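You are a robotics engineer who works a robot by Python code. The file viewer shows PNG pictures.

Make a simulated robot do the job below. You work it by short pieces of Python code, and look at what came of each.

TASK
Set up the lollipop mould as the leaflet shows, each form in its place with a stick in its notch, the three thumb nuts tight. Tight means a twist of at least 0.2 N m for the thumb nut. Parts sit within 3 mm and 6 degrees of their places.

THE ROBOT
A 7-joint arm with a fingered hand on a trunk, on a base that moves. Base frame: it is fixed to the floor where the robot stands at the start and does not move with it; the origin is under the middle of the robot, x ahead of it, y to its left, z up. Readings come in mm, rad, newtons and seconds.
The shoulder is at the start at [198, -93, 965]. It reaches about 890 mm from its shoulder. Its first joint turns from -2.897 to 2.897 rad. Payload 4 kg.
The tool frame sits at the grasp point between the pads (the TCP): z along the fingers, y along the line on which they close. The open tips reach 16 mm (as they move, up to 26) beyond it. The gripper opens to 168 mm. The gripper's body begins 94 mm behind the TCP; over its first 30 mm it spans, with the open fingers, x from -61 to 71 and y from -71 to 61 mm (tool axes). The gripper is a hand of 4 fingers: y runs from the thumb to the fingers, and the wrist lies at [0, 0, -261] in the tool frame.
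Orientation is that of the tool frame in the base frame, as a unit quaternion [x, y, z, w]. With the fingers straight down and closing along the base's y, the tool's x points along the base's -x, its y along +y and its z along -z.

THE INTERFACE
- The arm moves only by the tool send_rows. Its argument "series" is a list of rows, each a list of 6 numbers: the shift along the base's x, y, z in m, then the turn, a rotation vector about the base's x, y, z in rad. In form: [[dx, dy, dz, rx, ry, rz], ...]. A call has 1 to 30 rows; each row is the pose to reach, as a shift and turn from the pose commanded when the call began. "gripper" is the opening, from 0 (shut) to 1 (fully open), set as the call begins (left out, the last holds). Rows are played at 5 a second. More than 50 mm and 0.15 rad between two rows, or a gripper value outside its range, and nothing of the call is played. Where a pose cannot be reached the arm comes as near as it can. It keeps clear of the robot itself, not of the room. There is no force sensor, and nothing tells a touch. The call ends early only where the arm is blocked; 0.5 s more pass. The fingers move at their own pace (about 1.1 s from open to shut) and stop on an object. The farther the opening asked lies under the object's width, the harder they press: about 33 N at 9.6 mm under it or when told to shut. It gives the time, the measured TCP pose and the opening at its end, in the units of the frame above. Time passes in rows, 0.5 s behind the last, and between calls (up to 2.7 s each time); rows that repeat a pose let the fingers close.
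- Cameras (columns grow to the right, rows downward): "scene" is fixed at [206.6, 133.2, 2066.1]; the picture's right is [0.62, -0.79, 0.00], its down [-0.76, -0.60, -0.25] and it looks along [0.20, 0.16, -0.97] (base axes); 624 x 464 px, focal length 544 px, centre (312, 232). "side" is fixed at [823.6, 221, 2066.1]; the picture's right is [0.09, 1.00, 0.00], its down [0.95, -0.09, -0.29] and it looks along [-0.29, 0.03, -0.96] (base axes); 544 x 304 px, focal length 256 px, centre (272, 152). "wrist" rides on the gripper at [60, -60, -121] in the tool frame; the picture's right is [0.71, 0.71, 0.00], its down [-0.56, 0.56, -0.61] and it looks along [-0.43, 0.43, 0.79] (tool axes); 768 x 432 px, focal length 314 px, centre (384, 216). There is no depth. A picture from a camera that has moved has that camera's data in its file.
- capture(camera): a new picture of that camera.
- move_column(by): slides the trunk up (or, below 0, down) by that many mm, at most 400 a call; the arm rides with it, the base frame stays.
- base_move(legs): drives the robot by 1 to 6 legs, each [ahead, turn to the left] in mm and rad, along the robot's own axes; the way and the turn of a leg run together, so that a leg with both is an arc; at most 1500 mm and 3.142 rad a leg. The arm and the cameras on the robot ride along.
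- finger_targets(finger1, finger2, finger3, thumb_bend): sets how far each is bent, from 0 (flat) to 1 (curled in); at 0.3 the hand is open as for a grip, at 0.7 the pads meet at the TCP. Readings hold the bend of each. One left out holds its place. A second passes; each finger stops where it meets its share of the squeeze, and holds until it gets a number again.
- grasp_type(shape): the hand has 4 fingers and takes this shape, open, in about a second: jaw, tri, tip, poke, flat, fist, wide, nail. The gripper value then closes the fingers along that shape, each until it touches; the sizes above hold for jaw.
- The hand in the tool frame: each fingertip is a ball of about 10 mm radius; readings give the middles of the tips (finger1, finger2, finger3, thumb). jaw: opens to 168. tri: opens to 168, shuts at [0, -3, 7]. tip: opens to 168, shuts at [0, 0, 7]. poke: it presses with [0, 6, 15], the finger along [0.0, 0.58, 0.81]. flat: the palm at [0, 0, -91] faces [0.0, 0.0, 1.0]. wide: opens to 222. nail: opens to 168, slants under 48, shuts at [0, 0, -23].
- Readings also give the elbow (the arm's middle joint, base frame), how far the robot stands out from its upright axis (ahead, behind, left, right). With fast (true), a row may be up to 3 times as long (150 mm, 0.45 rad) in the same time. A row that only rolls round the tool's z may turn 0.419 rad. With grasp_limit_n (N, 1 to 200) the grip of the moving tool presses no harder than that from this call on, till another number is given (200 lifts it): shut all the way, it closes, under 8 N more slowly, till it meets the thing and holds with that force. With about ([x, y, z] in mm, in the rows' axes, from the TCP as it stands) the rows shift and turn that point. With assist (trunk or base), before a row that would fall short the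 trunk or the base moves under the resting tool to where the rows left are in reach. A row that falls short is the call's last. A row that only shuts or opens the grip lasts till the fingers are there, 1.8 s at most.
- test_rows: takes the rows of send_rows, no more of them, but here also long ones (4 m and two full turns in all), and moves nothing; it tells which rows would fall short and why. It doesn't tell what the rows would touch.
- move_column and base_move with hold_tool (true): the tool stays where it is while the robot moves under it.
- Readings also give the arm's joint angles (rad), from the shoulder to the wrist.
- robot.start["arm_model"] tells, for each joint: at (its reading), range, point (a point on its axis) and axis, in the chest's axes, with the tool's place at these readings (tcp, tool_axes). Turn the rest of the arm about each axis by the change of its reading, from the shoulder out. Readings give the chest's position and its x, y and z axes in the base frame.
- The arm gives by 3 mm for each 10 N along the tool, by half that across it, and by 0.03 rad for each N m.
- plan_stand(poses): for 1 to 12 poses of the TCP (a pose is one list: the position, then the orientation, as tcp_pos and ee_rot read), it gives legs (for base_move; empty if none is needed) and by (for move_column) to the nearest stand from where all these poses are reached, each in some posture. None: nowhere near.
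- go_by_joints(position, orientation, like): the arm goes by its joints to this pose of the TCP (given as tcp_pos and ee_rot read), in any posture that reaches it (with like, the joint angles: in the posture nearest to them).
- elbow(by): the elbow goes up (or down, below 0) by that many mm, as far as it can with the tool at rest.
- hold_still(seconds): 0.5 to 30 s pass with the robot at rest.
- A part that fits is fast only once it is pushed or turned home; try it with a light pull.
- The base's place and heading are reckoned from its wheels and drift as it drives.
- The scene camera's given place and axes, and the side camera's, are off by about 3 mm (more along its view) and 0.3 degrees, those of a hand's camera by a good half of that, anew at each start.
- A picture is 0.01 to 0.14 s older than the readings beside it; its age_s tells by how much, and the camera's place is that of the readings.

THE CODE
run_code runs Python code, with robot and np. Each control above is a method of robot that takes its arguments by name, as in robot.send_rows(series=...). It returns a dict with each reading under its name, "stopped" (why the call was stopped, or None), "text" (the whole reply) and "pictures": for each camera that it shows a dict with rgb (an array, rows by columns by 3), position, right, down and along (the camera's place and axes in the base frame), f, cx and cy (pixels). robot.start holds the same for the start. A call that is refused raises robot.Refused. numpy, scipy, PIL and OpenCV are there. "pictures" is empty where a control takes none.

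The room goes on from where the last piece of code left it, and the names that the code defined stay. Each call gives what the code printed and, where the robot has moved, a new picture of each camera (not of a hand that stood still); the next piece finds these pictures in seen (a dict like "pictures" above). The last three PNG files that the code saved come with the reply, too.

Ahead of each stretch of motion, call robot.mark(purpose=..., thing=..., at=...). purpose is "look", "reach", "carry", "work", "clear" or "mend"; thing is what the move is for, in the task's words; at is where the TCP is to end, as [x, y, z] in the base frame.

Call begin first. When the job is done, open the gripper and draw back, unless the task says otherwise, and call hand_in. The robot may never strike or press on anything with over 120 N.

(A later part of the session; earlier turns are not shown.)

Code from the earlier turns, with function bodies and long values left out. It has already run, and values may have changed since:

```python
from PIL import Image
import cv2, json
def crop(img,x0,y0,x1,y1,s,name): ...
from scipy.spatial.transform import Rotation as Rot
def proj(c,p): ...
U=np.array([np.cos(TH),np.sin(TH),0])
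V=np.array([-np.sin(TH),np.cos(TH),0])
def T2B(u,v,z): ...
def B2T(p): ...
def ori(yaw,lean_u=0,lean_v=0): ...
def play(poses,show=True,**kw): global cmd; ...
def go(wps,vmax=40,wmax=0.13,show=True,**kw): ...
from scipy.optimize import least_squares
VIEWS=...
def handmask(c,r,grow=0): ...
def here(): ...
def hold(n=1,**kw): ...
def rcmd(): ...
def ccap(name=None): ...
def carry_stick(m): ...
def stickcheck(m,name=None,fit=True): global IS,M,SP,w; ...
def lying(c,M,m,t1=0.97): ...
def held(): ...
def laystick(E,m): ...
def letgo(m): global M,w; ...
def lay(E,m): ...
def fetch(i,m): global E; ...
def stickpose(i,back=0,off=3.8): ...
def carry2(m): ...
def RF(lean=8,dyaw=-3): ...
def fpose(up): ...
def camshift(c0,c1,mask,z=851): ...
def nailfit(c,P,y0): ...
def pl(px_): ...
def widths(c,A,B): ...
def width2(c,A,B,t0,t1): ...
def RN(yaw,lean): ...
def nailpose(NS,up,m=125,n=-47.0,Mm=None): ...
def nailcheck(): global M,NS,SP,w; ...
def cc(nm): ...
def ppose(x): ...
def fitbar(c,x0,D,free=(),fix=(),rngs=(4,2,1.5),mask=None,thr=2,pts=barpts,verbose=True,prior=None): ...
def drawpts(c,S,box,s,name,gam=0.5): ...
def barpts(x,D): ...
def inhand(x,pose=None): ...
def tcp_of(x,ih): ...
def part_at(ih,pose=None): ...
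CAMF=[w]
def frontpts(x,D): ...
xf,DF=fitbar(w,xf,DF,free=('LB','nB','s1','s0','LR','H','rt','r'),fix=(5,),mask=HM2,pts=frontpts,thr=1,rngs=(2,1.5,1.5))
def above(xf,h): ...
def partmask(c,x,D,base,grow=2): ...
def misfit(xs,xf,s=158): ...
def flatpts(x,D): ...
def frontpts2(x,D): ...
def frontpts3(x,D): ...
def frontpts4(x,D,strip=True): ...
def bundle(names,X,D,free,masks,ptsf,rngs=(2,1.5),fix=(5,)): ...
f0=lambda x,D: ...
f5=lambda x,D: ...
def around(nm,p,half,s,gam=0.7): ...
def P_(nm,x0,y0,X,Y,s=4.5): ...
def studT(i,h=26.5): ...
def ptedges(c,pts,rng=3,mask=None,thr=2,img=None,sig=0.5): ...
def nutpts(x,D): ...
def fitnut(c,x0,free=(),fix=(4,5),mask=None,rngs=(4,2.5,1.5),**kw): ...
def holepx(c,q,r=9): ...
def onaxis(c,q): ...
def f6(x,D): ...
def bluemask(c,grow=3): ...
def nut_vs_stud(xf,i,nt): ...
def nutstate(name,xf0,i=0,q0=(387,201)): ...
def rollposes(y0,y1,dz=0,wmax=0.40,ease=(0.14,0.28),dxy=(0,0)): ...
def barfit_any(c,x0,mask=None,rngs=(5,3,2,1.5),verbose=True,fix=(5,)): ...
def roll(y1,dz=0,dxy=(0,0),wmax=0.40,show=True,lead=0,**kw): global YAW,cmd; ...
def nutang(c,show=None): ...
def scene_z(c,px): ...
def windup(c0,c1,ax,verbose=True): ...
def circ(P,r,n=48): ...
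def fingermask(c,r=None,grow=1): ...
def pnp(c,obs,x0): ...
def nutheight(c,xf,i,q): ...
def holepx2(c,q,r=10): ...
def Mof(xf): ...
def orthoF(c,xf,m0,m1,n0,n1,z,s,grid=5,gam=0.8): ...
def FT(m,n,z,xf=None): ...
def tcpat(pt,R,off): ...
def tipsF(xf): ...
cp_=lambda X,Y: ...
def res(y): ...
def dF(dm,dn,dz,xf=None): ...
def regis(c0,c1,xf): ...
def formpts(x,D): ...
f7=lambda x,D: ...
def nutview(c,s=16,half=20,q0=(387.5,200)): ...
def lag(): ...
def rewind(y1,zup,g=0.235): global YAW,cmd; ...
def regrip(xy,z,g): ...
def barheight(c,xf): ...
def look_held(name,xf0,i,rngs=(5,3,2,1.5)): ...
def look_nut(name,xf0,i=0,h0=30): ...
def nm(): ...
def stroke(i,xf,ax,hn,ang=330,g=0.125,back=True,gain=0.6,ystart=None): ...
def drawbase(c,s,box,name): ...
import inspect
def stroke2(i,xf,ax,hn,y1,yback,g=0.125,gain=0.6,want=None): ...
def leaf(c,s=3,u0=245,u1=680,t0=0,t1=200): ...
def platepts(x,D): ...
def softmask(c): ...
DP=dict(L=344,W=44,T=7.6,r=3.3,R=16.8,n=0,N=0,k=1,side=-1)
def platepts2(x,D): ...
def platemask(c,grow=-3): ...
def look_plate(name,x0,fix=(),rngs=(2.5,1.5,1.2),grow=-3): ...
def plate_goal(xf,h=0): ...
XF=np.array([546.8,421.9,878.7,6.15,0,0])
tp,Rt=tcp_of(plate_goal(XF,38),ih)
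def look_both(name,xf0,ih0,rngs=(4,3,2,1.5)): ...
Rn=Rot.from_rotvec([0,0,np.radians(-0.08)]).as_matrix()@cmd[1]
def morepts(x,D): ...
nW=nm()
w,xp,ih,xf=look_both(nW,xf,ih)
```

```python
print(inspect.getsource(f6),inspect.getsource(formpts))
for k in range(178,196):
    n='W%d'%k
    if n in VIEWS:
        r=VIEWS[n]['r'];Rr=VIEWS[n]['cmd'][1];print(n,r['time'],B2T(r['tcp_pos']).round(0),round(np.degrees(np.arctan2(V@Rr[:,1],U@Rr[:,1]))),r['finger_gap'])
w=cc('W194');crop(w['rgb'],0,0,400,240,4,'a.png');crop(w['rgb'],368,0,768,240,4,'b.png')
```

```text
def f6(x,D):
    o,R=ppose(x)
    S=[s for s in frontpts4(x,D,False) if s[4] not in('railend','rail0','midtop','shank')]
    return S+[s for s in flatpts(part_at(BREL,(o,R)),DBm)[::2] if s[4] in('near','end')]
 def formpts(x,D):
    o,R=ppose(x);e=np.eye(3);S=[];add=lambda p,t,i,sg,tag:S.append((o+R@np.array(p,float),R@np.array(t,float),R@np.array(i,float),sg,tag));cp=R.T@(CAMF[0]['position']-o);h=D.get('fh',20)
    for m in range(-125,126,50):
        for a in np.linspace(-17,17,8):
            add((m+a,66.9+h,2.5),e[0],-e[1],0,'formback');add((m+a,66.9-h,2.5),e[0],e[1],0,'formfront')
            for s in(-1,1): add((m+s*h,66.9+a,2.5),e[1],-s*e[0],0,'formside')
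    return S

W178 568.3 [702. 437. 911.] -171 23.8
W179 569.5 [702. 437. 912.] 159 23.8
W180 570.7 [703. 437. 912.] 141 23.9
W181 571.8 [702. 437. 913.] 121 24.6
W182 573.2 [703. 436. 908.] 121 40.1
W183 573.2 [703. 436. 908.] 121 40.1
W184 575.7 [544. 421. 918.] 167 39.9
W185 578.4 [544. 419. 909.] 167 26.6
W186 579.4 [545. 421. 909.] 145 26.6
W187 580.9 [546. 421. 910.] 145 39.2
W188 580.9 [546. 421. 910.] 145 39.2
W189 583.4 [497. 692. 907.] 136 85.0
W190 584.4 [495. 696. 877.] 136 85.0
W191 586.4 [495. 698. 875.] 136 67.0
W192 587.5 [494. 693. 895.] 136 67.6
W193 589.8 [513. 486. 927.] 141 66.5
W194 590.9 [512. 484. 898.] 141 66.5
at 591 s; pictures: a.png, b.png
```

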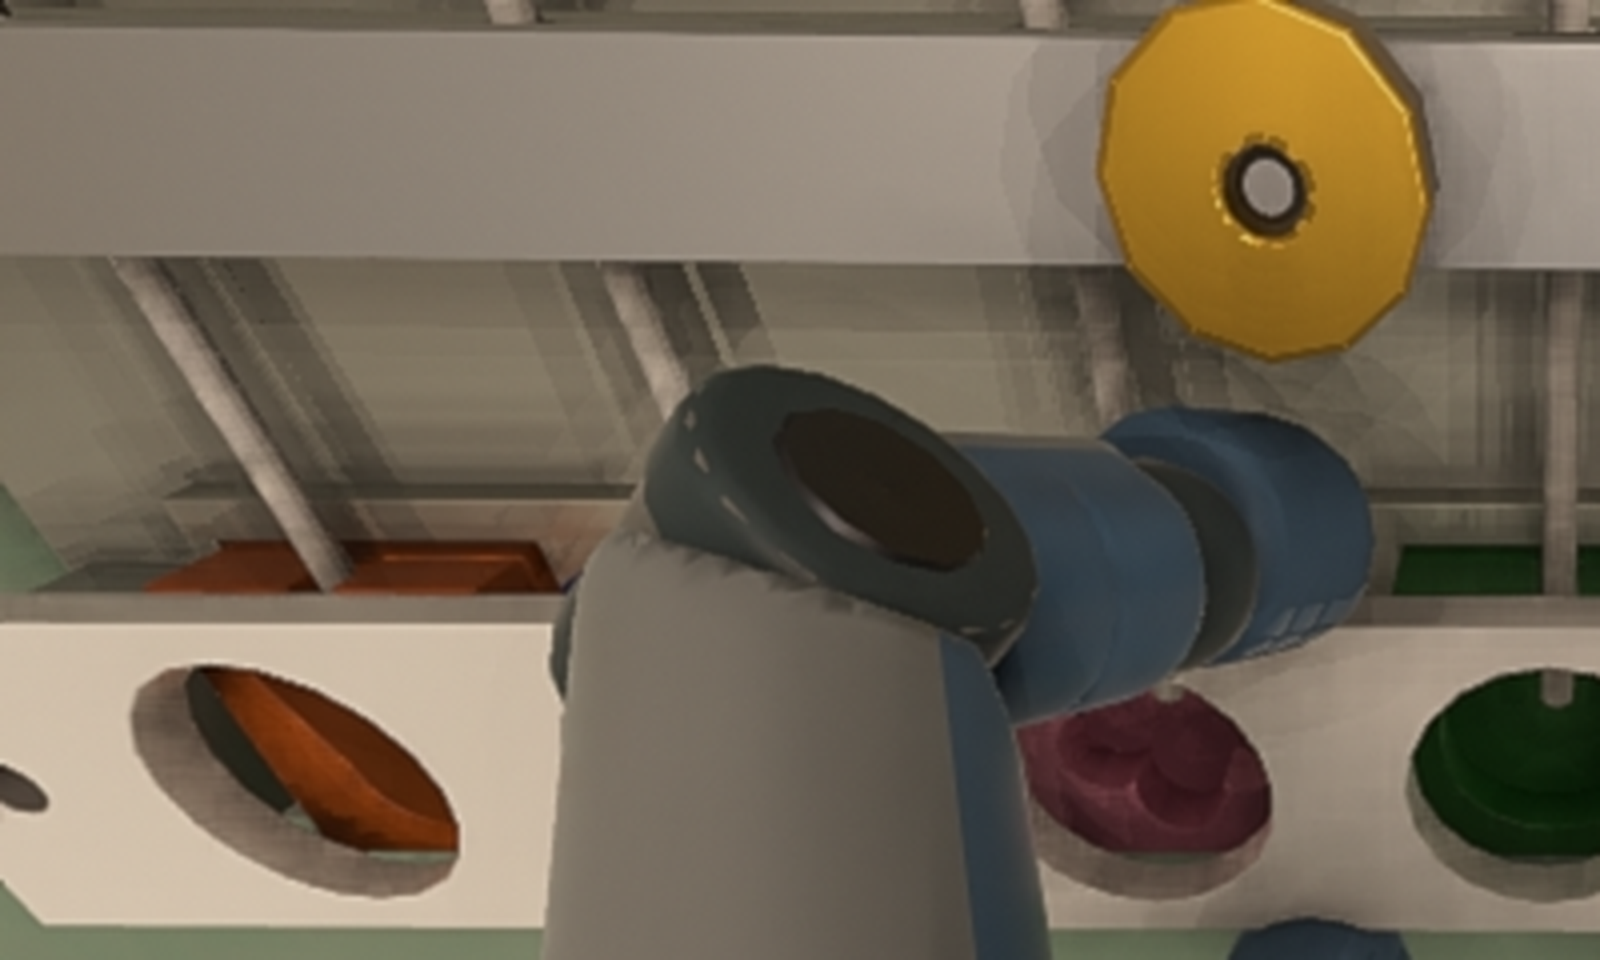

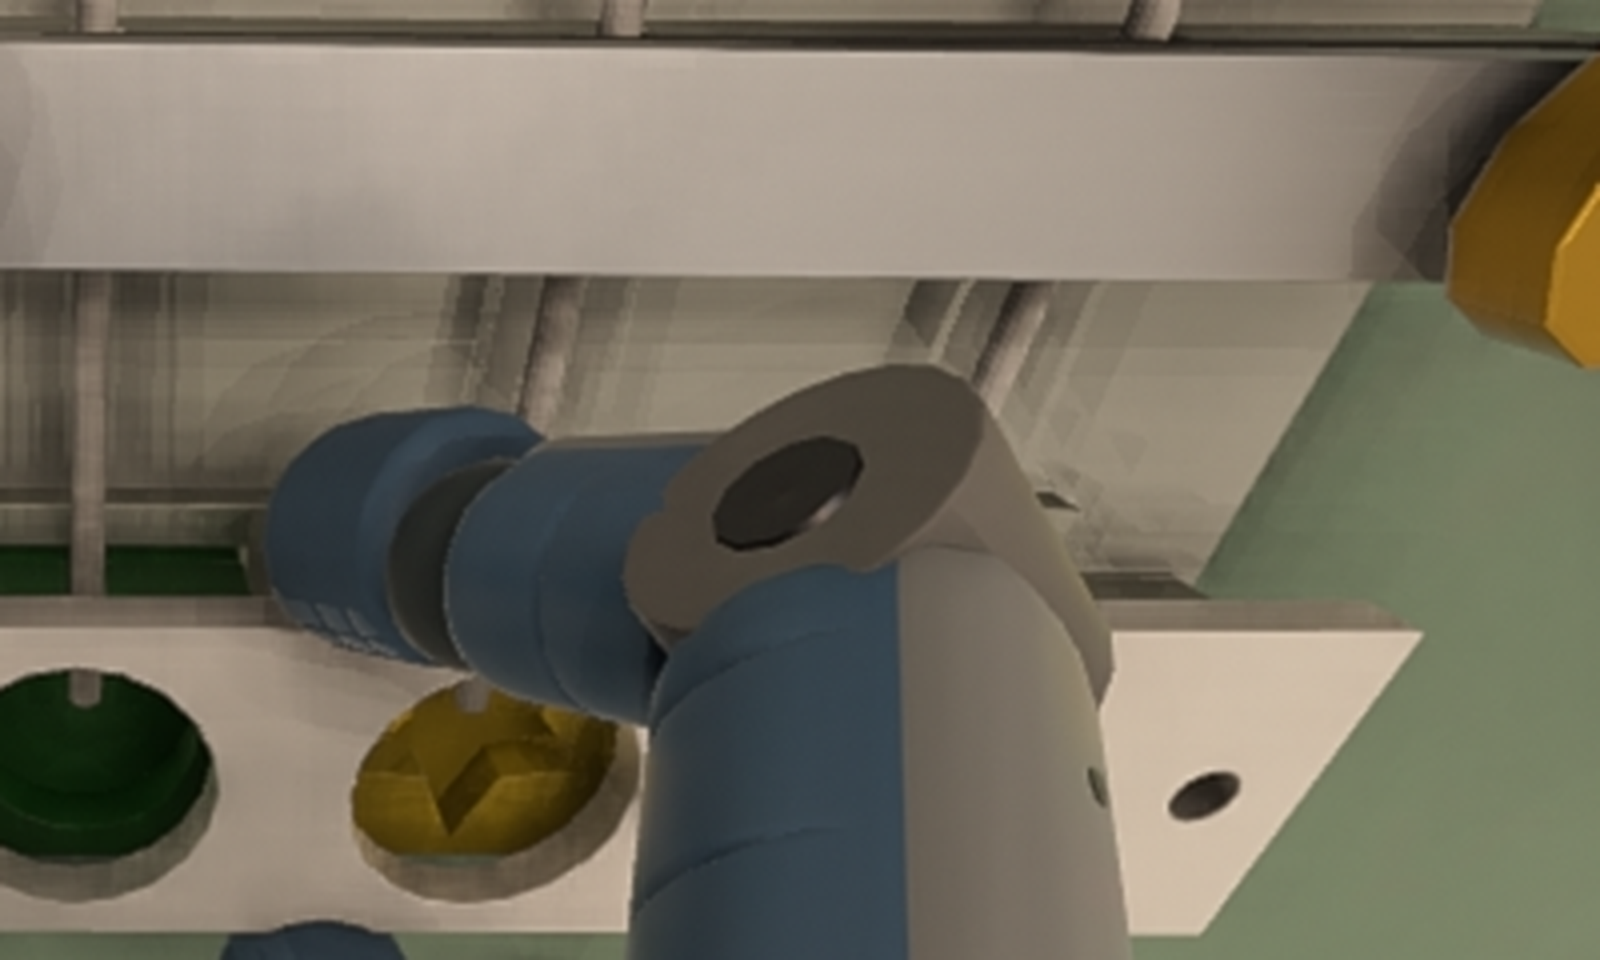

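```python
def morepts(x,D):
    o,R=ppose(x);e=np.eye(3);S=[]
    add=lambda p,t,i,sg,tag:S.append((o+R@np.array(p,float),R@np.array(t,float),R@np.array(i,float),sg,tag))
    for a in np.linspace(-135,135,70):
        if abs(a)>22:
            add((a,D['b0']+D['b1']*a/158+9.05,D['bz']),e[0],-e[1],-1,'barfar');add((a,D['b0']+D['b1']*a/158-9.05,D['bz']),e[0],e[1],-1,'barnear')
    for t in np.radians(np.arange(0,360,15)):
        add((D['rs']*np.cos(t),D['rs']*np.sin(t),26.5),(-np.sin(t),np.cos(t),0),(-np.cos(t),-np.sin(t),0),-1,'studtop')
    for b in np.linspace(24,48,16):
        for s in(-1,1): add((s*DF['LB'],b,-15.1),e[1],-s*e[0],2,'baseside')
    for m in range(-125,126,50):
        for a in np.linspace(-15,15,8):
            if abs(a)>5: add((m+a,D['rn'],D['rz']),e[0],e[1],1,'rim')
    return S
D8=dict(DF,b0=0,b1=0,bz=13.5,rs=2.2,rn=45.5,rz=-11.5)
f8=lambda x,D:f7(x,D)+morepts(x,D)
def occl(c,xf,m):
    "add the nuts' discs to the mask, leaving the stud tops"
    o,R=ppose(xf);m=m.astype(np.uint8).copy()
    for h in(-158,0,158):
        P=np.array([o+R@[h+14.5*np.cos(t),14.5*np.sin(t),z] for t in np.linspace(0,6.28,24) for z in(17,28)])
        if (((P-c['position'])@c['along'])<20).any(): continue
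        mm=np.zeros_like(m);cv2.fillConvexPoly(mm,cv2.convexHull(np.round(proj(c,P)).astype(np.int32)),1)
        q=proj(c,o+R@[h,0,26.5]);cv2.circle(mm,(int(q[0]),int(q[1])),12,0,-1);m|=mm
    return m>0
def joint(views,D,free,rngs=(2.5,1.5,1.2)):
    xs=[np.array(v[2],float) for v in views];y=np.r_[np.concatenate(xs),[D[k] for k in free]];N=len(views)
    un=lambda y:([y[6*i:6*i+6] for i in range(N)],{**D,**dict(zip(free,y[6*N:]))})
    for rg in rngs:
        xs,Dn=un(y);Es=[];Ts=[]
        for (c,m,_),x in zip(views,xs):
            CAMF[0]=c;S=f8(x,Dn);Es.append(ptedges(c,[s[:4] for s in S],rg,m,1));Ts+=[S[k][4] for k,_,_ in Es[-1]]
        def res(y):
            xs,Dn=un(y);out=[]
            for (c,m,_),x,E in zip(views,xs,Es):
                CAMF[0]=c;S=f8(x,Dn);Pq=proj(c,np.array([S[min(k,len(S)-1)][0] for k,_,_ in E]));out.append(((Pq-np.array([e[1] for e in E]))*np.array([e[2] for e in E])).sum(1))
            return np.concatenate(out)
        so=least_squares(res,y,loss='cauchy',f_scale=0.3);y=so.x
    xs,Dn=un(y);Ts=np.array(Ts);print([x.round(2).tolist() for x in xs],{k:round(float(Dn[k]),2) for k in free},np.median(np.abs(so.fun)).round(2),{str(t):(int((Ts==t).sum()),round(float(np.median(so.fun[Ts==t])),2)) for t in sorted(set(Ts))});return xs,Dn
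vs=[]
for n,x0 in [('W188',[546.62,421.83,878.97,6.02,0.29,-0.14]),('W183',[546.09,421.61,879.43,6.2,0.12,-0.03]),('W184',[547.56,422.28,878.23,6.31,0.03,0.38]),('W193',[547.12,421.05,879.52,6.06,0.1,0.57])]:
    c=cc(n);r=dict(VIEWS[n]['r'],tcp_pos=VIEWS[n]['cmd'][0],ee_rot=Rot.from_matrix(VIEWS[n]['cmd'][1]).as_quat());m=handmask(c,r,-1)|bluemask(c)
    if n=='W193': m=partmask(c,part_at(ih,VIEWS[n]['cmd']),DP,m,2)
    vs.append((c,occl(c,x0,m),x0))
xs,D8=joint(vs,D8,('b0','b1','bz','rs','rn','rz'))
CAMF[0]=vs[3][0];drawpts(vs[3][0],f8(xs[3],D8),(0,0,768,200),2.2,'a.png',0.8);
```

```text
[[546.62, 421.83, 878.98, 6.03, 0.28, -0.15], [546.11, 421.6, 879.48, 6.2, 0.14, -0.04], [547.37, 422.17, 878.7, 6.24, 0.05, 0.08], [546.54, 420.86, 879.93, 6.02, 0.24, 0.3]] {'b0': -0.23, 'b1': -0.75, 'bz': 13.46, 'rs': 2.1, 'rn': 955627.34, 'rz': -2718406.78} 0.11 {'barfar': (99, 0.01), 'barnear': (50, 0.04), 'baseend': (40, -0.02), 'basefront': (109, -0.02), 'baseside': (69, 0.01), 'formback': (43, 0.04), 'formfront': (55, 0.02), 'formside': (53, 0.05), 'postfront': (26, 0.07), 'posthole': (30, 0.1), 'postout': (47, -0.04), 'rim': (36, -0.0), 'stop0': (94, -0.09), 'stop1': (103, -0.03), 'studtop': (69, -0.0), 'top': (4, -1.0)}
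at 591 s; pictures: a.png
```

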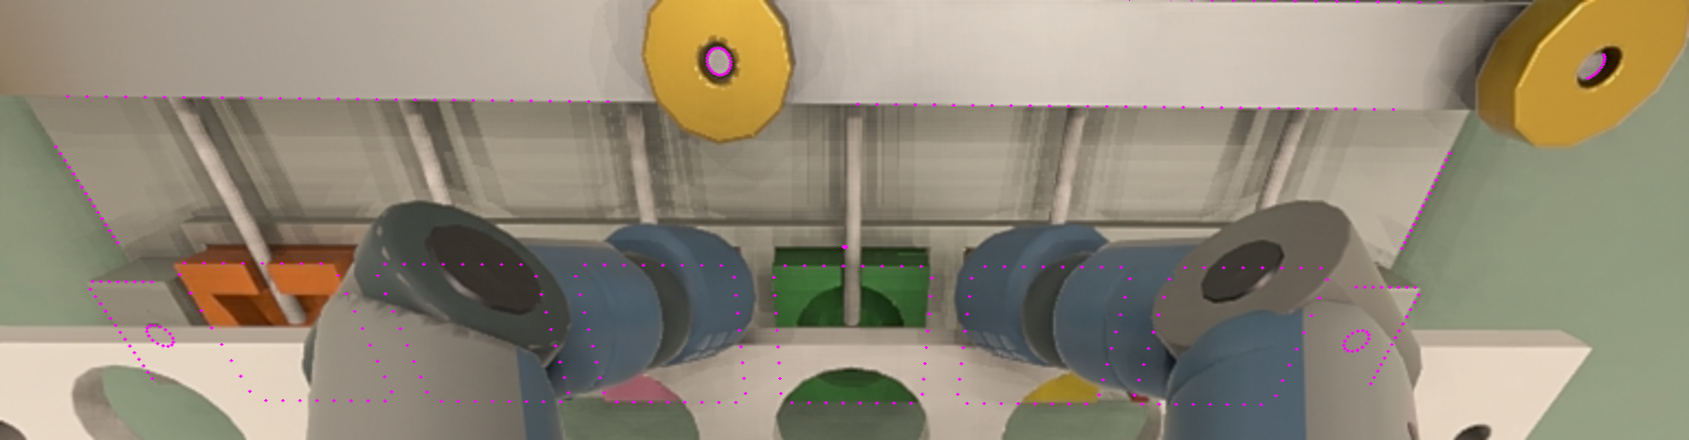

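```python
D8.update(rn=45.3,rz=-11.5)
xs,D8=joint([(c,m,x) for (c,m,_),x in zip(vs,xs)],D8,('b0','b1','rn'),rngs=(2,1.2))
def platemask_holes(c,x,base,grow=2):
    m=partmask(c,x,DP,np.zeros_like(base),grow).astype(np.uint8);o,R=ppose(x)
    for h in(-125,-75,-25,25,75,125):
        a=[]
        for z in(0,-7.6):
            mm=np.zeros_like(m);P=np.array([o+R@[h+15.5*np.cos(t),15.5*np.sin(t),z] for t in np.linspace(0,6.28,36)]);cv2.fillConvexPoly(mm,np.round(proj(c,P)-.5).astype(np.int32),1);a.append(mm)
        m[(a[0]&a[1])>0]=0
    return (m>0)|base
def mould_vs_plate(c,x,xf0,r=None):
    CAMF[0]=c;m=occl(c,xf0,platemask_holes(c,x,handmask(c,r or rcmd(),-2)|bluemask(c)))
    xf,_=fitbar(c,xf0,D8,mask=m,pts=f8,thr=1,rngs=(4,3,2,1.3))
    o,R=ppose(x);of,Rf=ppose(xf)
    for hh in(-160,0,160): print(hh,(Rf.T@(o+R@[hh,0,-7.6]-of)-[hh,66.9,2.7]).round(2))
    return xf
w=cc('W194');xp=np.array([539.93,487.66,895.9,6.1,0.11,-0.17]);ih=inhand(xp)
xf=mould_vs_plate(w,xp,xs[3])
drawpts(w,f8(xf,D8),(0,0,768,260),2.2,'a.png',0.8);
```

```text
[[546.62, 421.83, 878.98, 6.03, 0.28, -0.15], [546.11, 421.6, 879.48, 6.2, 0.14, -0.04], [547.37, 422.17, 878.7, 6.24, 0.05, 0.08], [546.54, 420.86, 879.93, 6.02, 0.24, 0.3]] {'b0': -0.24, 'b1': -0.74, 'rn': 47.07} 0.11 {'barfar': (99, 0.01), 'barnear': (50, 0.04), 'baseend': (40, -0.02), 'basefront': (109, -0.02), 'baseside': (69, 0.01), 'formback': (43, 0.04), 'formfront': (55, 0.03), 'formside': (53, 0.05), 'postfront': (26, 0.07), 'posthole': (30, 0.1), 'postout': (47, -0.04), 'rim': (9, -0.01), 'stop0': (94, -0.09), 'stop1': (103, -0.03), 'studtop': (69, -0.0), 'top': (4, -1.0)}
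part [545.44 421.77 878.28   5.94   0.28   0.58] {} n 162 med 0.09 {np.str_('barfar'): (54, -0.07), np.str_('barnear'): (49, -0.07), np.str_('baseside'): (20, 0.07), np.str_('formback'): (2, -0.81), np.str_('formside'): (5, 0.11), np.str_('rim'): (11, 0.01), np.str_('studtop'): (21, -0.01)}
-160 [ 1.41 -1.15  7.12]
0 [ 1.41 -0.71  6.64]
160 [ 1.41 -0.28  6.16]
at 591 s; pictures: a.png
```

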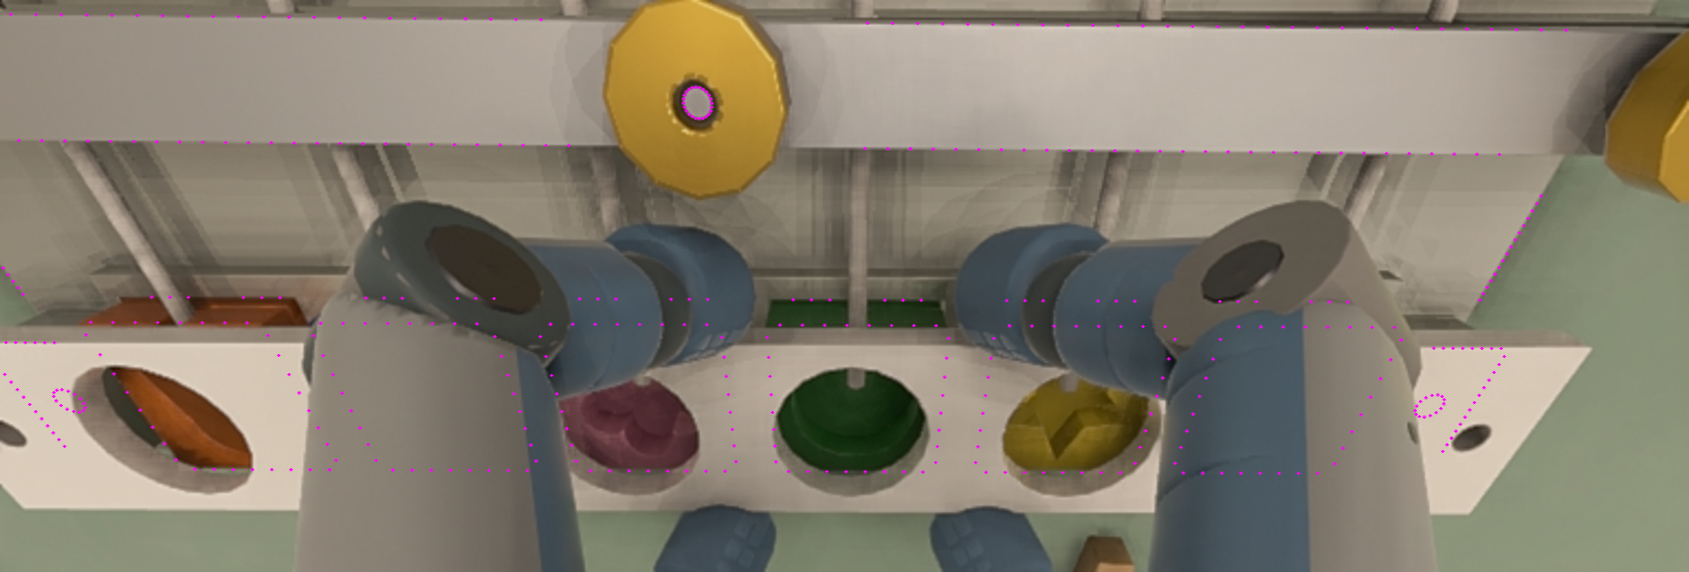

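```python
Rn=Rot.from_rotvec([0,0,np.radians(-0.15)]).as_matrix()@cmd[1]
go([(here()+dF(-1.3,0.7,-4.6),Rn)],vmax=8)
nW=nm();w,xp,ih=look_plate(nW,part_at(ih));print(nW)
xf=mould_vs_plate(w,xp,xf)
```

```text
t 591.7 stop None | tcpT [511.4  484.88 892.  ] z [ 0. -0. -1.] y [-0.78  0.62 -0.  ] gap 66.5
  q [-0.18  0.76  0.47  1.84  0.01  0.82 -1.85] bend [0.55, 0.55, 0.55, 0.54] tips [[41.5, -0.6, 6.0], [0.7, 41.5, 6.0], [-41.6, 0.1, 5.6], [0.1, -42.0, 6.0]] trunk [-588.0, 2.0] base [133.1, -61.0, 0.515]
part [538.58 488.15 891.29   5.95   0.11  -0.16] {} n 294 med 0.13 {np.str_('big'): (119, -0.02), np.str_('bot'): (40, -0.03), np.str_('end'): (16, -0.04), np.str_('far'): (49, 0.0), np.str_('near'): (43, 0.07), np.str_('pin+1'): (9, 0.3), np.str_('pin-1'): (18, 0.17)}
in hand [-18.28 -18.93   2.5 ] tips in plate [[-54.5, -29.4, -3.7], [-55.5, 29.2, -3.6], [3.7, 30.0, -3.0], [4.1, -29.3, -3.5]]
W195
part [546.13 421.83 878.65   5.83   0.16   0.7 ] {} n 150 med 0.11 {np.str_('barfar'): (52, -0.1), np.str_('barnear'): (47, -0.03), np.str_('baseside'): (16, -0.02), np.str_('rim'): (11, -0.09), np.str_('studtop'): (24, 0.03)}
-160 [-0.75 -0.46  1.7 ]
0 [-0.75 -0.12  1.53]
160 [-0.75  0.22  1.37]
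at 592 s; pictures: scene, wrist, side
```

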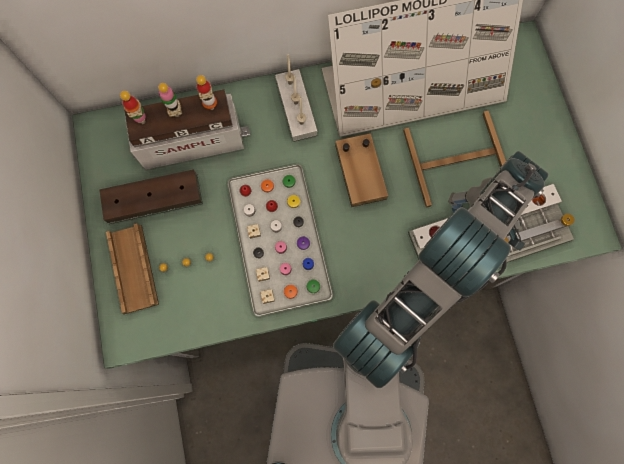

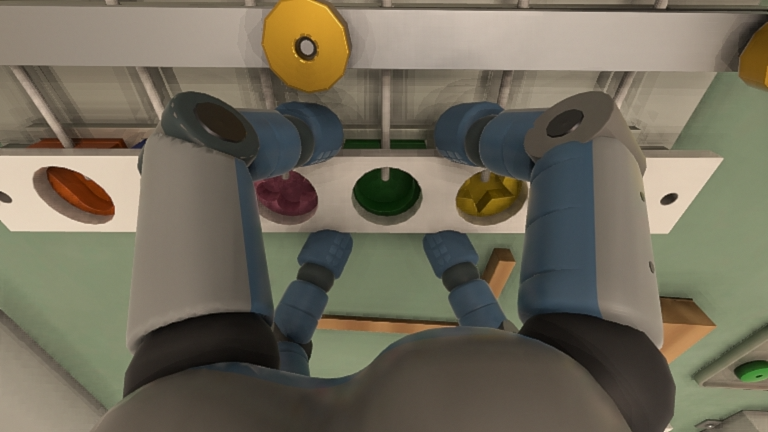

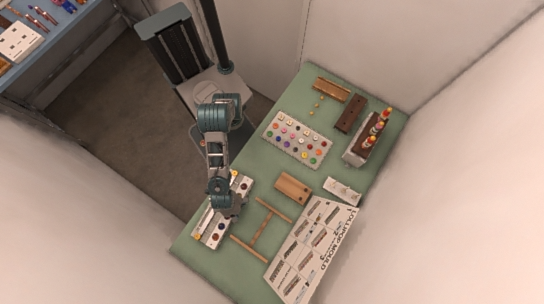

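```python
Rn=Rot.from_rotvec([0,0,np.radians(-0.12)]).as_matrix()@cmd[1]
h=here()
play([(T2B(*(h+dF(0.6,0.1,-0.5))),Rn),(T2B(*(h+dF(0.6,0.1,-1.5))),Rn)])
nW=nm();w,xp,ih=look_plate(nW,part_at(ih));print(nW)
xf=mould_vs_plate(w,xp,xf)
```

```text
t 592.6 stop None | tcpT [511.12 484.13 890.9 ] z [ 0. -0. -1.] y [-0.78  0.63 -0.  ] gap 63.3
  q [-0.18  0.76  0.48  1.85  0.01  0.82 -1.84] bend [0.57, 0.57, 0.57, 0.55] tips [[37.7, 0.5, 5.6], [-0.3, 37.6, 6.6], [-36.5, 0.0, 4.6], [-0.2, -39.0, 5.9]] trunk [-588.0, 2.0] base [133.1, -61.0, 0.515]
part [539.36 488.22 890.14   5.9    0.26   0.07] {} n 286 med 0.13 {np.str_('big'): (116, -0.04), np.str_('bot'): (38, -0.07), np.str_('end'): (15, -0.04), np.str_('far'): (49, -0.05), np.str_('near'): (42, 0.09), np.str_('pin+1'): (8, 0.35), np.str_('pin-1'): (18, 0.25)}
in hand [-18.37 -19.1    2.16] tips in plate [[-52.8, -25.8, -3.4], [-52.2, 27.3, -4.5], [0.0, 26.3, -2.5], [2.0, -26.9, -3.7]]
W196
part [546.72 422.8  878.66   6.14   0.1    0.64] {} n 150 med 0.14 {np.str_('barfar'): (52, -0.17), np.str_('barnear'): (48, -0.04), np.str_('baseside'): (16, -0.02), np.str_('rim'): (10, -0.37), np.str_('studtop'): (24, 0.02)}
-160 [-0.28 -0.36 -0.03]
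0 [-0.29 -1.02  0.45]
160 [-0.29 -1.68  0.92]
at 593 s; pictures: scene, wrist, side
```

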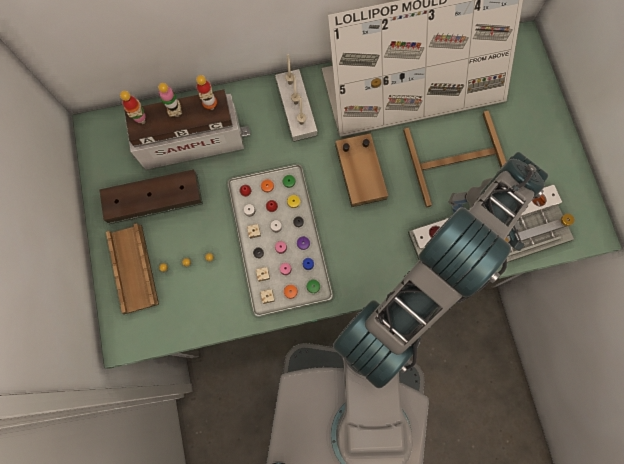

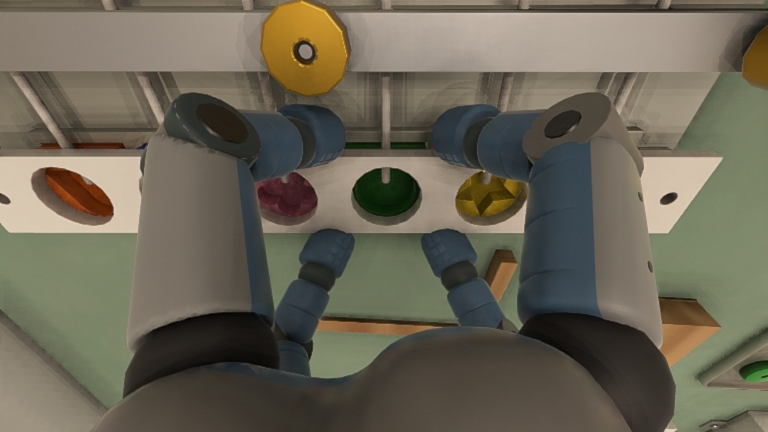

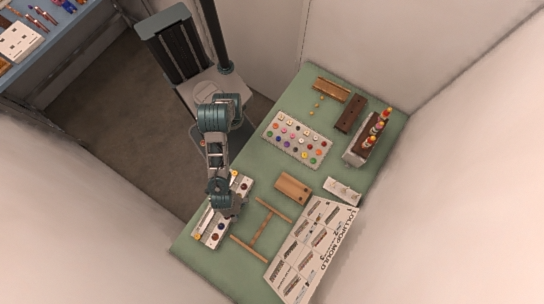

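```python
Rn=Rot.from_rotvec([0,0,np.radians(0.15)]).as_matrix()@cmd[1]
h=here()
play([(T2B(*(h+dF(0.2,0.7,0.0))),Rn)])
nW=nm();w,xp,ih=look_plate(nW,part_at(ih));print(nW)
xf=mould_vs_plate(w,xp,xf)
```

```text
t 593.3 stop None | tcpT [511.21 484.33 891.2 ] z [ 0. -0. -1.] y [-0.78  0.63 -0.  ] gap 62.4
  q [-0.18  0.76  0.48  1.84  0.01  0.82 -1.84] bend [0.56, 0.56, 0.56, 0.55] tips [[38.9, 0.6, 6.1], [-0.2, 37.9, 6.3], [-38.9, 0.0, 6.5], [0.5, -38.9, 6.0]] trunk [-588.0, 2.0] base [133.0, -61.0, 0.515]
part [539.45 488.95 889.76   6.1    0.31  -0.02] {} n 291 med 0.14 {np.str_('big'): (116, 0.02), np.str_('bot'): (40, -0.16), np.str_('end'): (15, -0.04), np.str_('far'): (48, -0.08), np.str_('near'): (45, 0.11), np.str_('pin+1'): (9, 0.22), np.str_('pin-1'): (18, 0.22)}
in hand [-18.31 -19.11   2.53] tips in plate [[-53.7, -26.5, -3.5], [-52.4, 27.5, -3.8], [1.8, 28.1, -4.0], [1.4, -27.3, -3.4]]
W197
part [546.96 423.79 877.91   6.35   0.11   0.85] {} n 151 med 0.13 {np.str_('barfar'): (52, -0.21), np.str_('barnear'): (49, -0.01), np.str_('baseside'): (16, 0.04), np.str_('rim'): (10, -0.27), np.str_('studtop'): (24, 0.05)}
-160 [-0.21 -0.57 -0.01]
0 [-0.21 -1.25  0.58]
160 [-0.21 -1.94  1.17]
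at 593 s; pictures: scene, wrist, side
```

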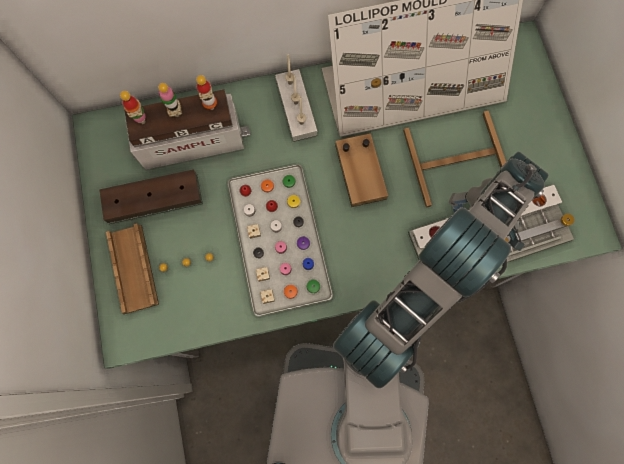

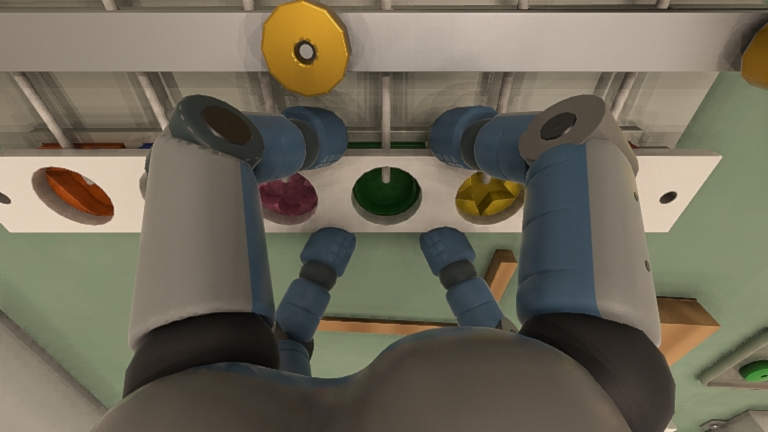

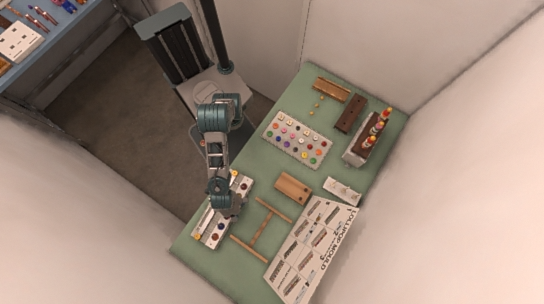

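```python
Rn=Rot.from_rotvec([0,0,np.radians(0.03)]).as_matrix()@cmd[1]
h=here()
play([(T2B(*(h+dF(0.0,0.3,1.0))),Rn)])
nW=nm();w,xp,ih=look_plate(nW,part_at(ih));print(nW)
xf=mould_vs_plate(w,xp,xf)
```

```text
t 594.0 stop None | tcpT [512.03 485.53 891.2 ] z [ 0. -0. -1.] y [-0.78  0.63 -0.  ] gap 62.4
  q [-0.18  0.76  0.48  1.84  0.01  0.82 -1.84] bend [0.56, 0.56, 0.56, 0.55] tips [[39.7, -0.4, 6.3], [0.9, 39.0, 6.3], [-39.8, -0.4, 6.0], [-0.2, -40.7, 6.2]] trunk [-588.0, 2.0] base [133.1, -61.0, 0.515]
part [539.51 489.45 890.     6.26   0.3    0.03] {} n 296 med 0.13 {np.str_('big'): (118, 0.01), np.str_('bot'): (38, -0.03), np.str_('end'): (16, -0.04), np.str_('far'): (51, -0.09), np.str_('near'): (45, 0.08), np.str_('pin+1'): (10, 0.17), np.str_('pin-1'): (18, 0.21)}
in hand [-18.51 -19.07   3.29] tips in plate [[-53.7, -27.8, -3.0], [-54.0, 27.5, -3.1], [2.6, 28.2, -2.8], [3.0, -28.3, -2.9]]
W198
part [546.78 422.83 878.57   6.33   0.19   0.71] {} n 151 med 0.11 {np.str_('barfar'): (51, -0.16), np.str_('barnear'): (49, -0.01), np.str_('baseside'): (16, 0.04), np.str_('rim'): (11, -0.17), np.str_('studtop'): (24, 0.03)}
-160 [0.17 0.34 0.01]
0 [0.17 0.16 0.3 ]
160 [ 0.17 -0.02  0.6 ]
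at 594 s; pictures: scene, wrist, side
```

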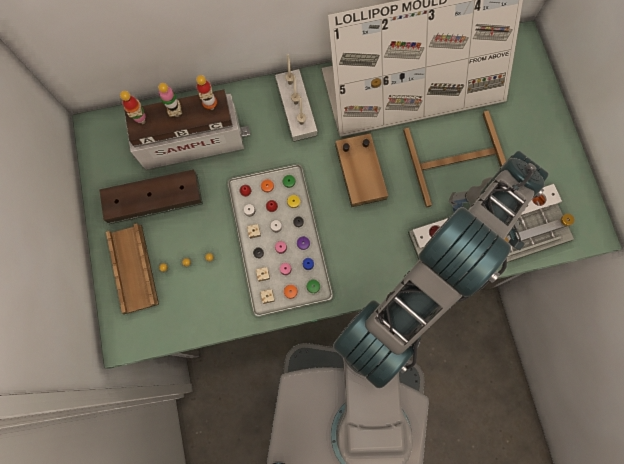

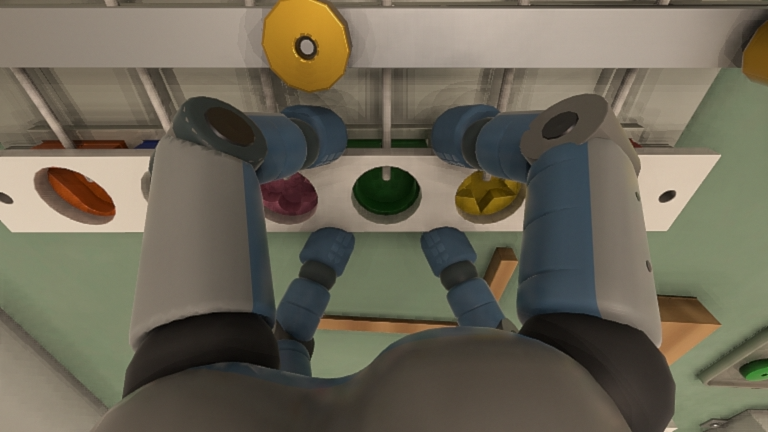

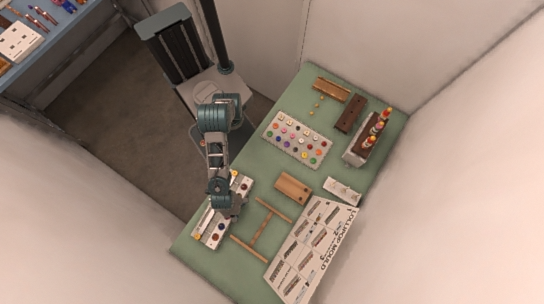

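```python
robot.mark(purpose='clear',thing='white six-hole plate',at=[float(x) for x in cmd[0]+[0,0,30]])
hold(1,gripper=0.485)
nW=nm();w,xp,ih=look_plate(nW,part_at(ih));print(nW)
xf=mould_vs_plate(w,xp,xf)
```

```text
t 594.9 stop None | tcpT [512.17 485.52 891.2 ] z [ 0. -0. -1.] y [-0.78  0.63 -0.  ] gap 80.8
  q [-0.18  0.76  0.48  1.84  0.01  0.82 -1.84] bend [0.51, 0.51, 0.51, 0.51] tips [[50.0, 0.9, 7.4], [0.0, 49.2, 7.3], [-50.3, -0.4, 7.1], [-0.1, -49.9, 7.5]] trunk [-588.0, 2.0] base [133.1, -61.0, 0.515]
part [539.44 489.39 890.12   6.26   0.29   0.05] {} n 316 med 0.13 {np.str_('big'): (136, -0.03), np.str_('bot'): (41, -0.01), np.str_('end'): (16, -0.07), np.str_('far'): (54, -0.07), np.str_('near'): (49, 0.06), np.str_('pin+1'): (10, 0.17), np.str_('pin-1'): (10, 0.27)}
in hand [-18.42 -19.05   3.17] tips in plate [[-61.9, -34.1, -4.2], [-60.5, 35.4, -4.2], [10.2, 35.7, -4.0], [9.5, -34.8, -4.3]]
W199
part [546.72 422.75 878.92   6.34   0.24   0.63] {} n 151 med 0.08 {np.str_('barfar'): (52, -0.02), np.str_('barnear'): (48, -0.02), np.str_('baseside'): (16, 0.0), np.str_('rim'): (11, -0.08), np.str_('studtop'): (24, 0.01)}
-160 [0.17 0.38 0.02]
0 [0.17 0.18 0.16]
160 [ 0.17 -0.02  0.29]
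at 595 s; pictures: scene, wrist, side
```

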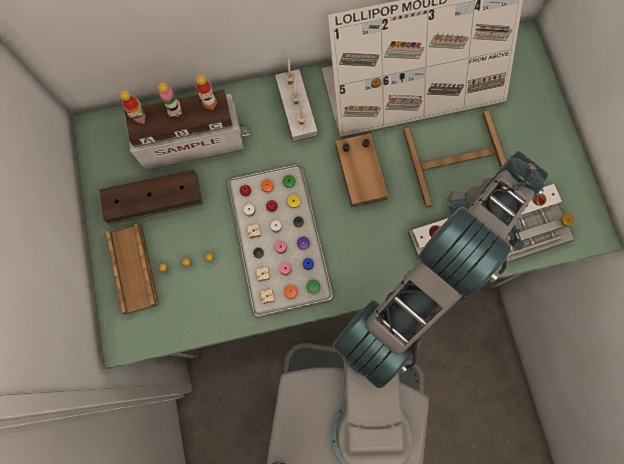

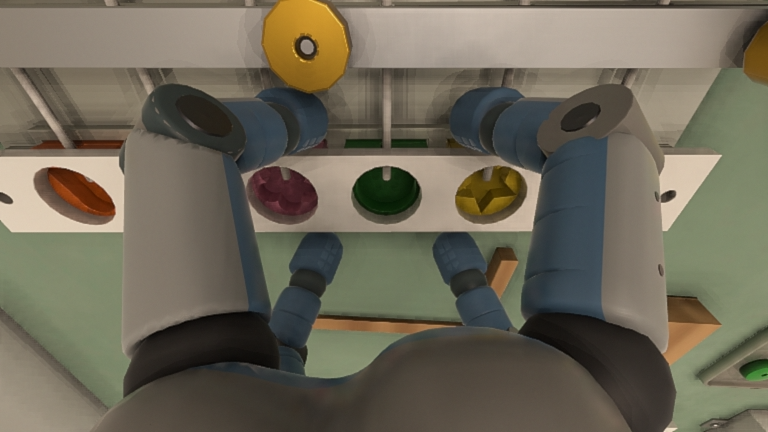

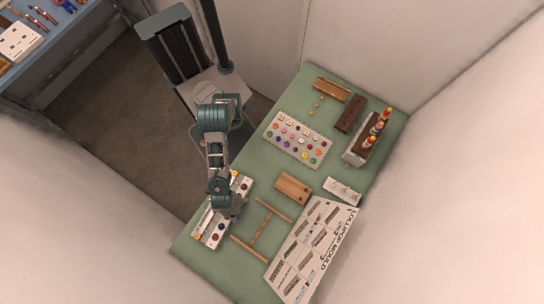

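```python
def pinpts(x,D):
    "knob: x = top centre; cylinder radius r, height h"
    o,R=ppose(x);c=CAMF[0];cp=R.T@(c['position']-o);S=[];r,h,ch=D['r'],D['h'],D['ch']
    add=lambda p,t,i,sg,tag:S.append((o+R@np.array(p,float),R@np.array(t,float),R@np.array(i,float),sg,tag))
    az=np.arctan2(cp[1],cp[0]);da=np.arccos(min(0.999,r/np.hypot(cp[0],cp[1])))
    for s in(-1,1):
        a=az+s*da
        for z in np.linspace(-ch-1,-h+ch+1,8): add((r*np.cos(a),r*np.sin(a),z),(0,0,1),(-np.cos(a),-np.sin(a),0),1,'side')
    for a in az+np.linspace(-1.1,1.1,12): add((r*np.cos(a),r*np.sin(a),-h),(-np.sin(a),np.cos(a),0),(0,0,1),1,'foot')
    for a in az+np.pi+np.linspace(-1.2,1.2,14): add(((r-ch*.3)*np.cos(a),(r-ch*.3)*np.sin(a),-ch*.3),(-np.sin(a),np.cos(a),0),(0,0,-1),1,'top')
    return S
tiles=[]
for n,P in [('W151',(263,721)),('W151',(312,723)),('W158',(263,721)),('W158',(312,723)),('W189',(312,723)),('W192',(312,723)),('W191',(312,723)),('W67',(312,723)),('W120',(263,721)),('W118',(263,721))]:
    c=cc(n);q=proj(c,T2B(*P,886));x0,y0=int(q[0])-32,int(q[1])-32;im=np.pad(c['rgb'],((40,40),(40,40),(0,0)))[y0+40:y0+104,x0+40:x0+104]
    im=cv2.resize((255*(im/255.)**0.55).astype(np.uint8),(320,320),interpolation=cv2.INTER_CUBIC);cv2.putText(im,'%s %d,%d'%(n,x0,y0),(3,14),0,0.5,(0,255,255),1);tiles.append(im)
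Image.fromarray(np.vstack([np.hstack(tiles[:5]),np.hstack(tiles[5:])])).save('a.png')
```

```text
at 595 s; pictures: a.png
```

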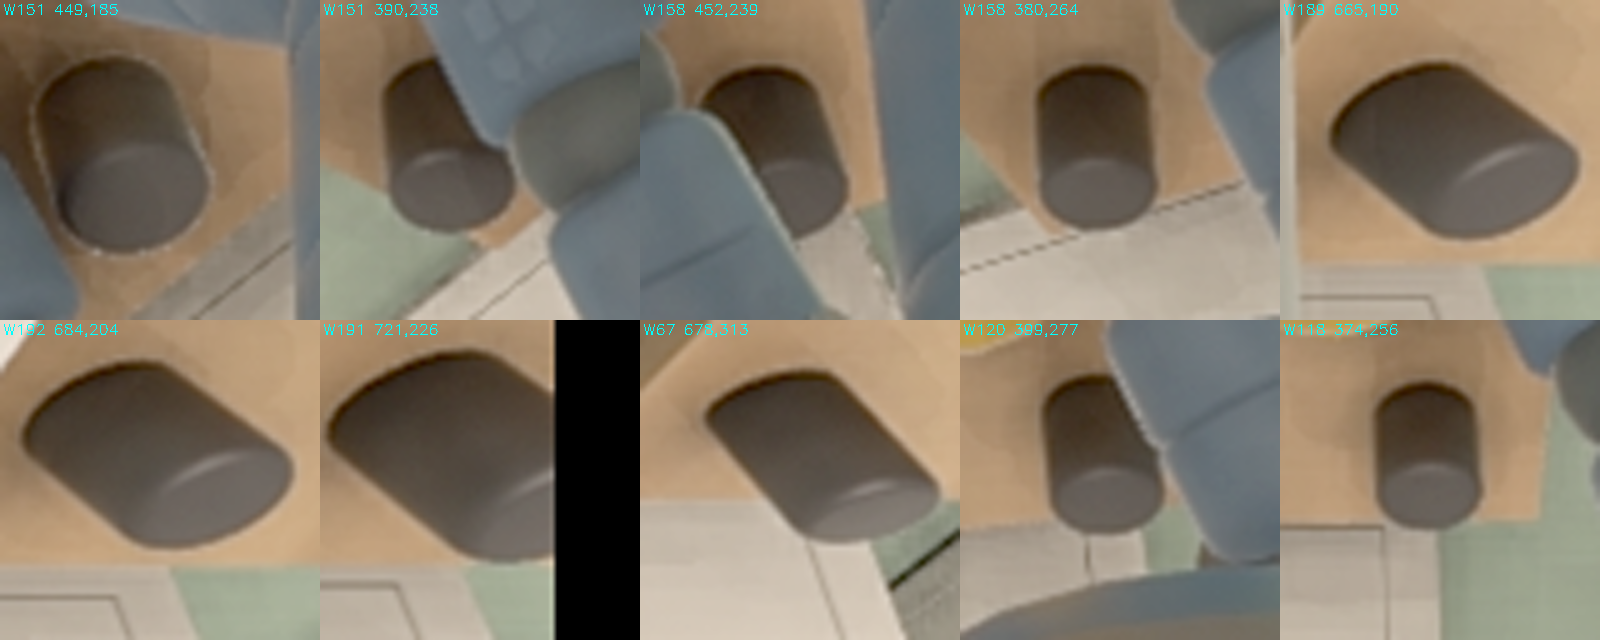

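```python
def fitpin(c,P,D,zfoot=877,free=('r','h'),rngs=(5,3,2,1.5),mask=None,verbose=True):
    CAMF[0]=c;f=lambda x,D:pinpts([x[0],x[1],zfoot+D['h'],0,x[4],x[5]],D)
    x,D2=fitbar(c,[P[0],P[1],0,0,0,0],D,free=free,fix=(2,3,4,5),mask=bluemask(c) if mask is None else mask,pts=f,rngs=rngs,thr=2,verbose=verbose);return x,D2,f(x,D2)
DK=dict(r=7.5,h=18,ch=1.2);tiles=[]
for n,P in [('W151',(263,718)),('W158',(312,719)),('W189',(312,723)),('W192',(312,723)),('W67',(310,719)),('W118',(263,718))]:
    c=cc(n);x,D2,S=fitpin(c,P,DK);q=proj(c,T2B(x[0],x[1],886));x0,y0=int(q[0])-32,int(q[1])-32;x0=min(x0,704)
    tiles.append(drawpts(c,S,(x0,y0,x0+64,y0+64),5,None,0.55))
Image.fromarray(np.hstack(tiles)).save('a.png')
```

```text
part [265.82 717.91   0.     0.     0.     0.  ] {'r': np.float64(7.18), 'h': np.float64(15.65)} n 42 med 0.09 {np.str_('foot'): (12, 0.01), np.str_('side'): (16, -0.07), np.str_('top'): (14, 0.01)}
part [314.65 720.7    0.     0.     0.     0.  ] {'r': np.float64(7.45), 'h': np.float64(15.64)} n 42 med 0.03 {np.str_('foot'): (12, 0.0), np.str_('side'): (16, 0.02), np.str_('top'): (14, -0.01)}
code326:6: RuntimeWarning: invalid value encountered in arccos
  az=np.arctan2(cp[1],cp[0]);da=np.arccos(min(0.999,r/np.hypot(cp[0],cp[1])))
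part [310.62 722.25   0.     0.     0.     0.  ] {'r': np.float64(7.7), 'h': np.float64(15.61)} n 42 med 0.07 {np.str_('foot'): (12, -0.0), np.str_('side'): (16, 0.03), np.str_('top'): (14, 0.01)}
part [313.55 720.4    0.     0.     0.     0.  ] {'r': np.float64(7.64), 'h': np.float64(-12104.58)} n 14 med 0.08 {np.str_('foot'): (12, -0.03), np.str_('side'): (2, 0.08)}
part [311.36 718.82   0.     0.     0.     0.  ] {'r': np.float64(7.6), 'h': np.float64(19.5)} n 34 med 0.07 {np.str_('foot'): (12, -0.01), np.str_('side'): (15, 0.01), np.str_('top'): (7, 0.01)}
part [265.43 716.83   0.     0.     0.     0.  ] {'r': np.float64(7.45), 'h': np.float64(15.3)} n 42 med 0.05 {np.str_('foot'): (12, -0.03), np.str_('side'): (16, 0.01), np.str_('top'): (14, -0.01)}
at 595 s; pictures: a.png
```

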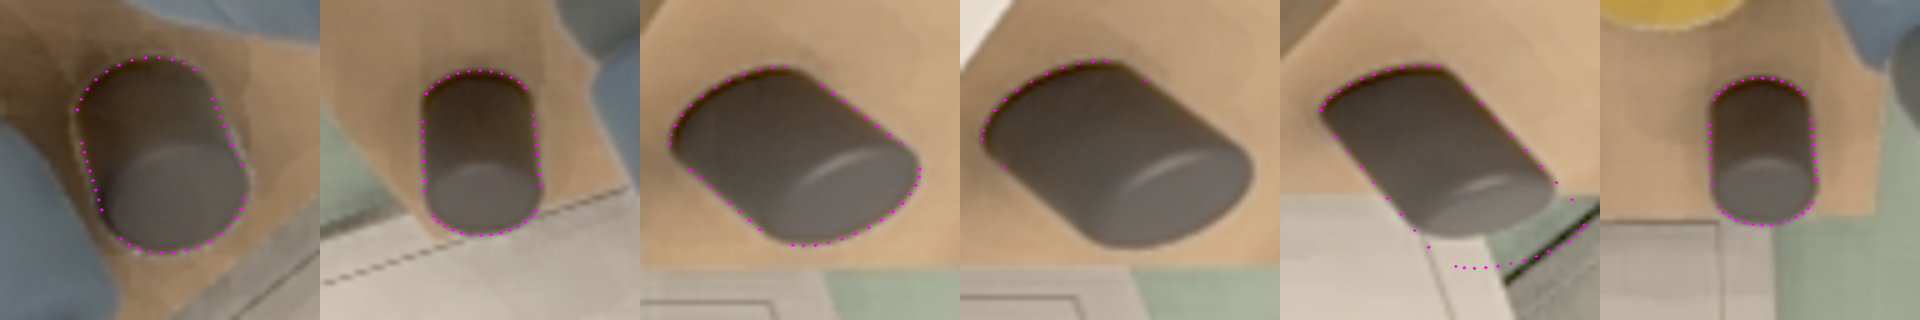

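```python
XF=xf.copy();XF[4:]=0;XPL=xp.copy();DK=dict(r=7.5,h=15.6,ch=1.2)
PB=np.array([313.3,720.8,895.4]);h=here()
go([(h+[0,0,24],cmd[1])],vmax=25,show=False)
robot.mark(purpose='reach',thing='first black pin',at=[float(x) for x in T2B(*PB)])
wps=[(np.array([470,535,945.]),ori(140)),(PB+[14,-24,48],ori(136.5)),(PB+[0,0,27],ori(136))]
go(wps,vmax=40,gripper=0.2);YAW=136
nW=nm();w=ccap(nW);print(nW)
x,D2,S=fitpin(w,PB,DK);xa,D3,S2=fitpin(w,(265.5,718),DK)
drawpts(w,S+S2,(300,100,560,260),5,'a.png',0.6);
```

```text
t 598.3 stop None | tcpT [311.12 721.9  920.7 ] z [-0.  0. -1.] y [-0.72  0.69  0.  ] gap 33.6
  q [-0.42  0.38  0.76  1.24 -0.01  1.14 -1.13] bend [0.62, 0.62, 0.62, 0.62] tips [[26.1, 0.0, 6.3], [0.0, 27.0, 6.3], [-25.9, 0.0, 7.0], [-0.5, -26.2, 7.1]] trunk [-588.0, 2.0] base [133.0, -61.0, 0.515]
W200
part [315.42 719.54   0.     0.     0.     0.  ] {'r': np.float64(7.27), 'h': np.float64(16.99)} n 42 med 0.13 {np.str_('foot'): (12, 0.04), np.str_('side'): (16, -0.27), np.str_('top'): (14, 0.02)}
Traceback (most recent call last):
  File "code327", line 4, in fitpin
    x,D2=fitbar(c,[P[0],P[1],0,0,0,0],D,free=free,fix=(2,3,4,5),mask=bluemask(c) if mask is None else mask,pts=f,rngs=rngs,thr=2,verbose=verbose);return x,D2,f(x,D2)
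         ~~~~~~^^^^^^^^^^^^^^^^^^^^^^^^^^^^^^^^^^^^^^^^^^^^^^^^^^^^^^^^^^^^^^^^^^^^^^^^^^^^^^^^^^^^^^^^^^^^^^^^^^^^^^^^^^^^^^^^^^^^^^^^^^^^^^^^^^
  File "code170", line 44, in fitbar
    so=least_squares(res,y,loss='cauchy',f_scale=0.3);y=so.x
  File "code170", line 41, in res
    S=pts(*un(y));Pq=proj(c,np.array([S[min(k,len(S)-1)][0] for k,_,_ in E]))
                     ~~~~^^^^^^^^^^^^^^^^^^^^^^^^^^^^^^^^^^^^^^^^^^^^^^^^^^^^
  File "code3", line 8, in proj
    d=np.asarray(p,float)-c['position']
      ~~~~~~~~~~~~~~~~~~~^~~~~~~~~~~~~~
ValueError: operands could not be broadcast together with shapes (0,) (3,)
at 598 s; pictures: scene, wrist, side
```

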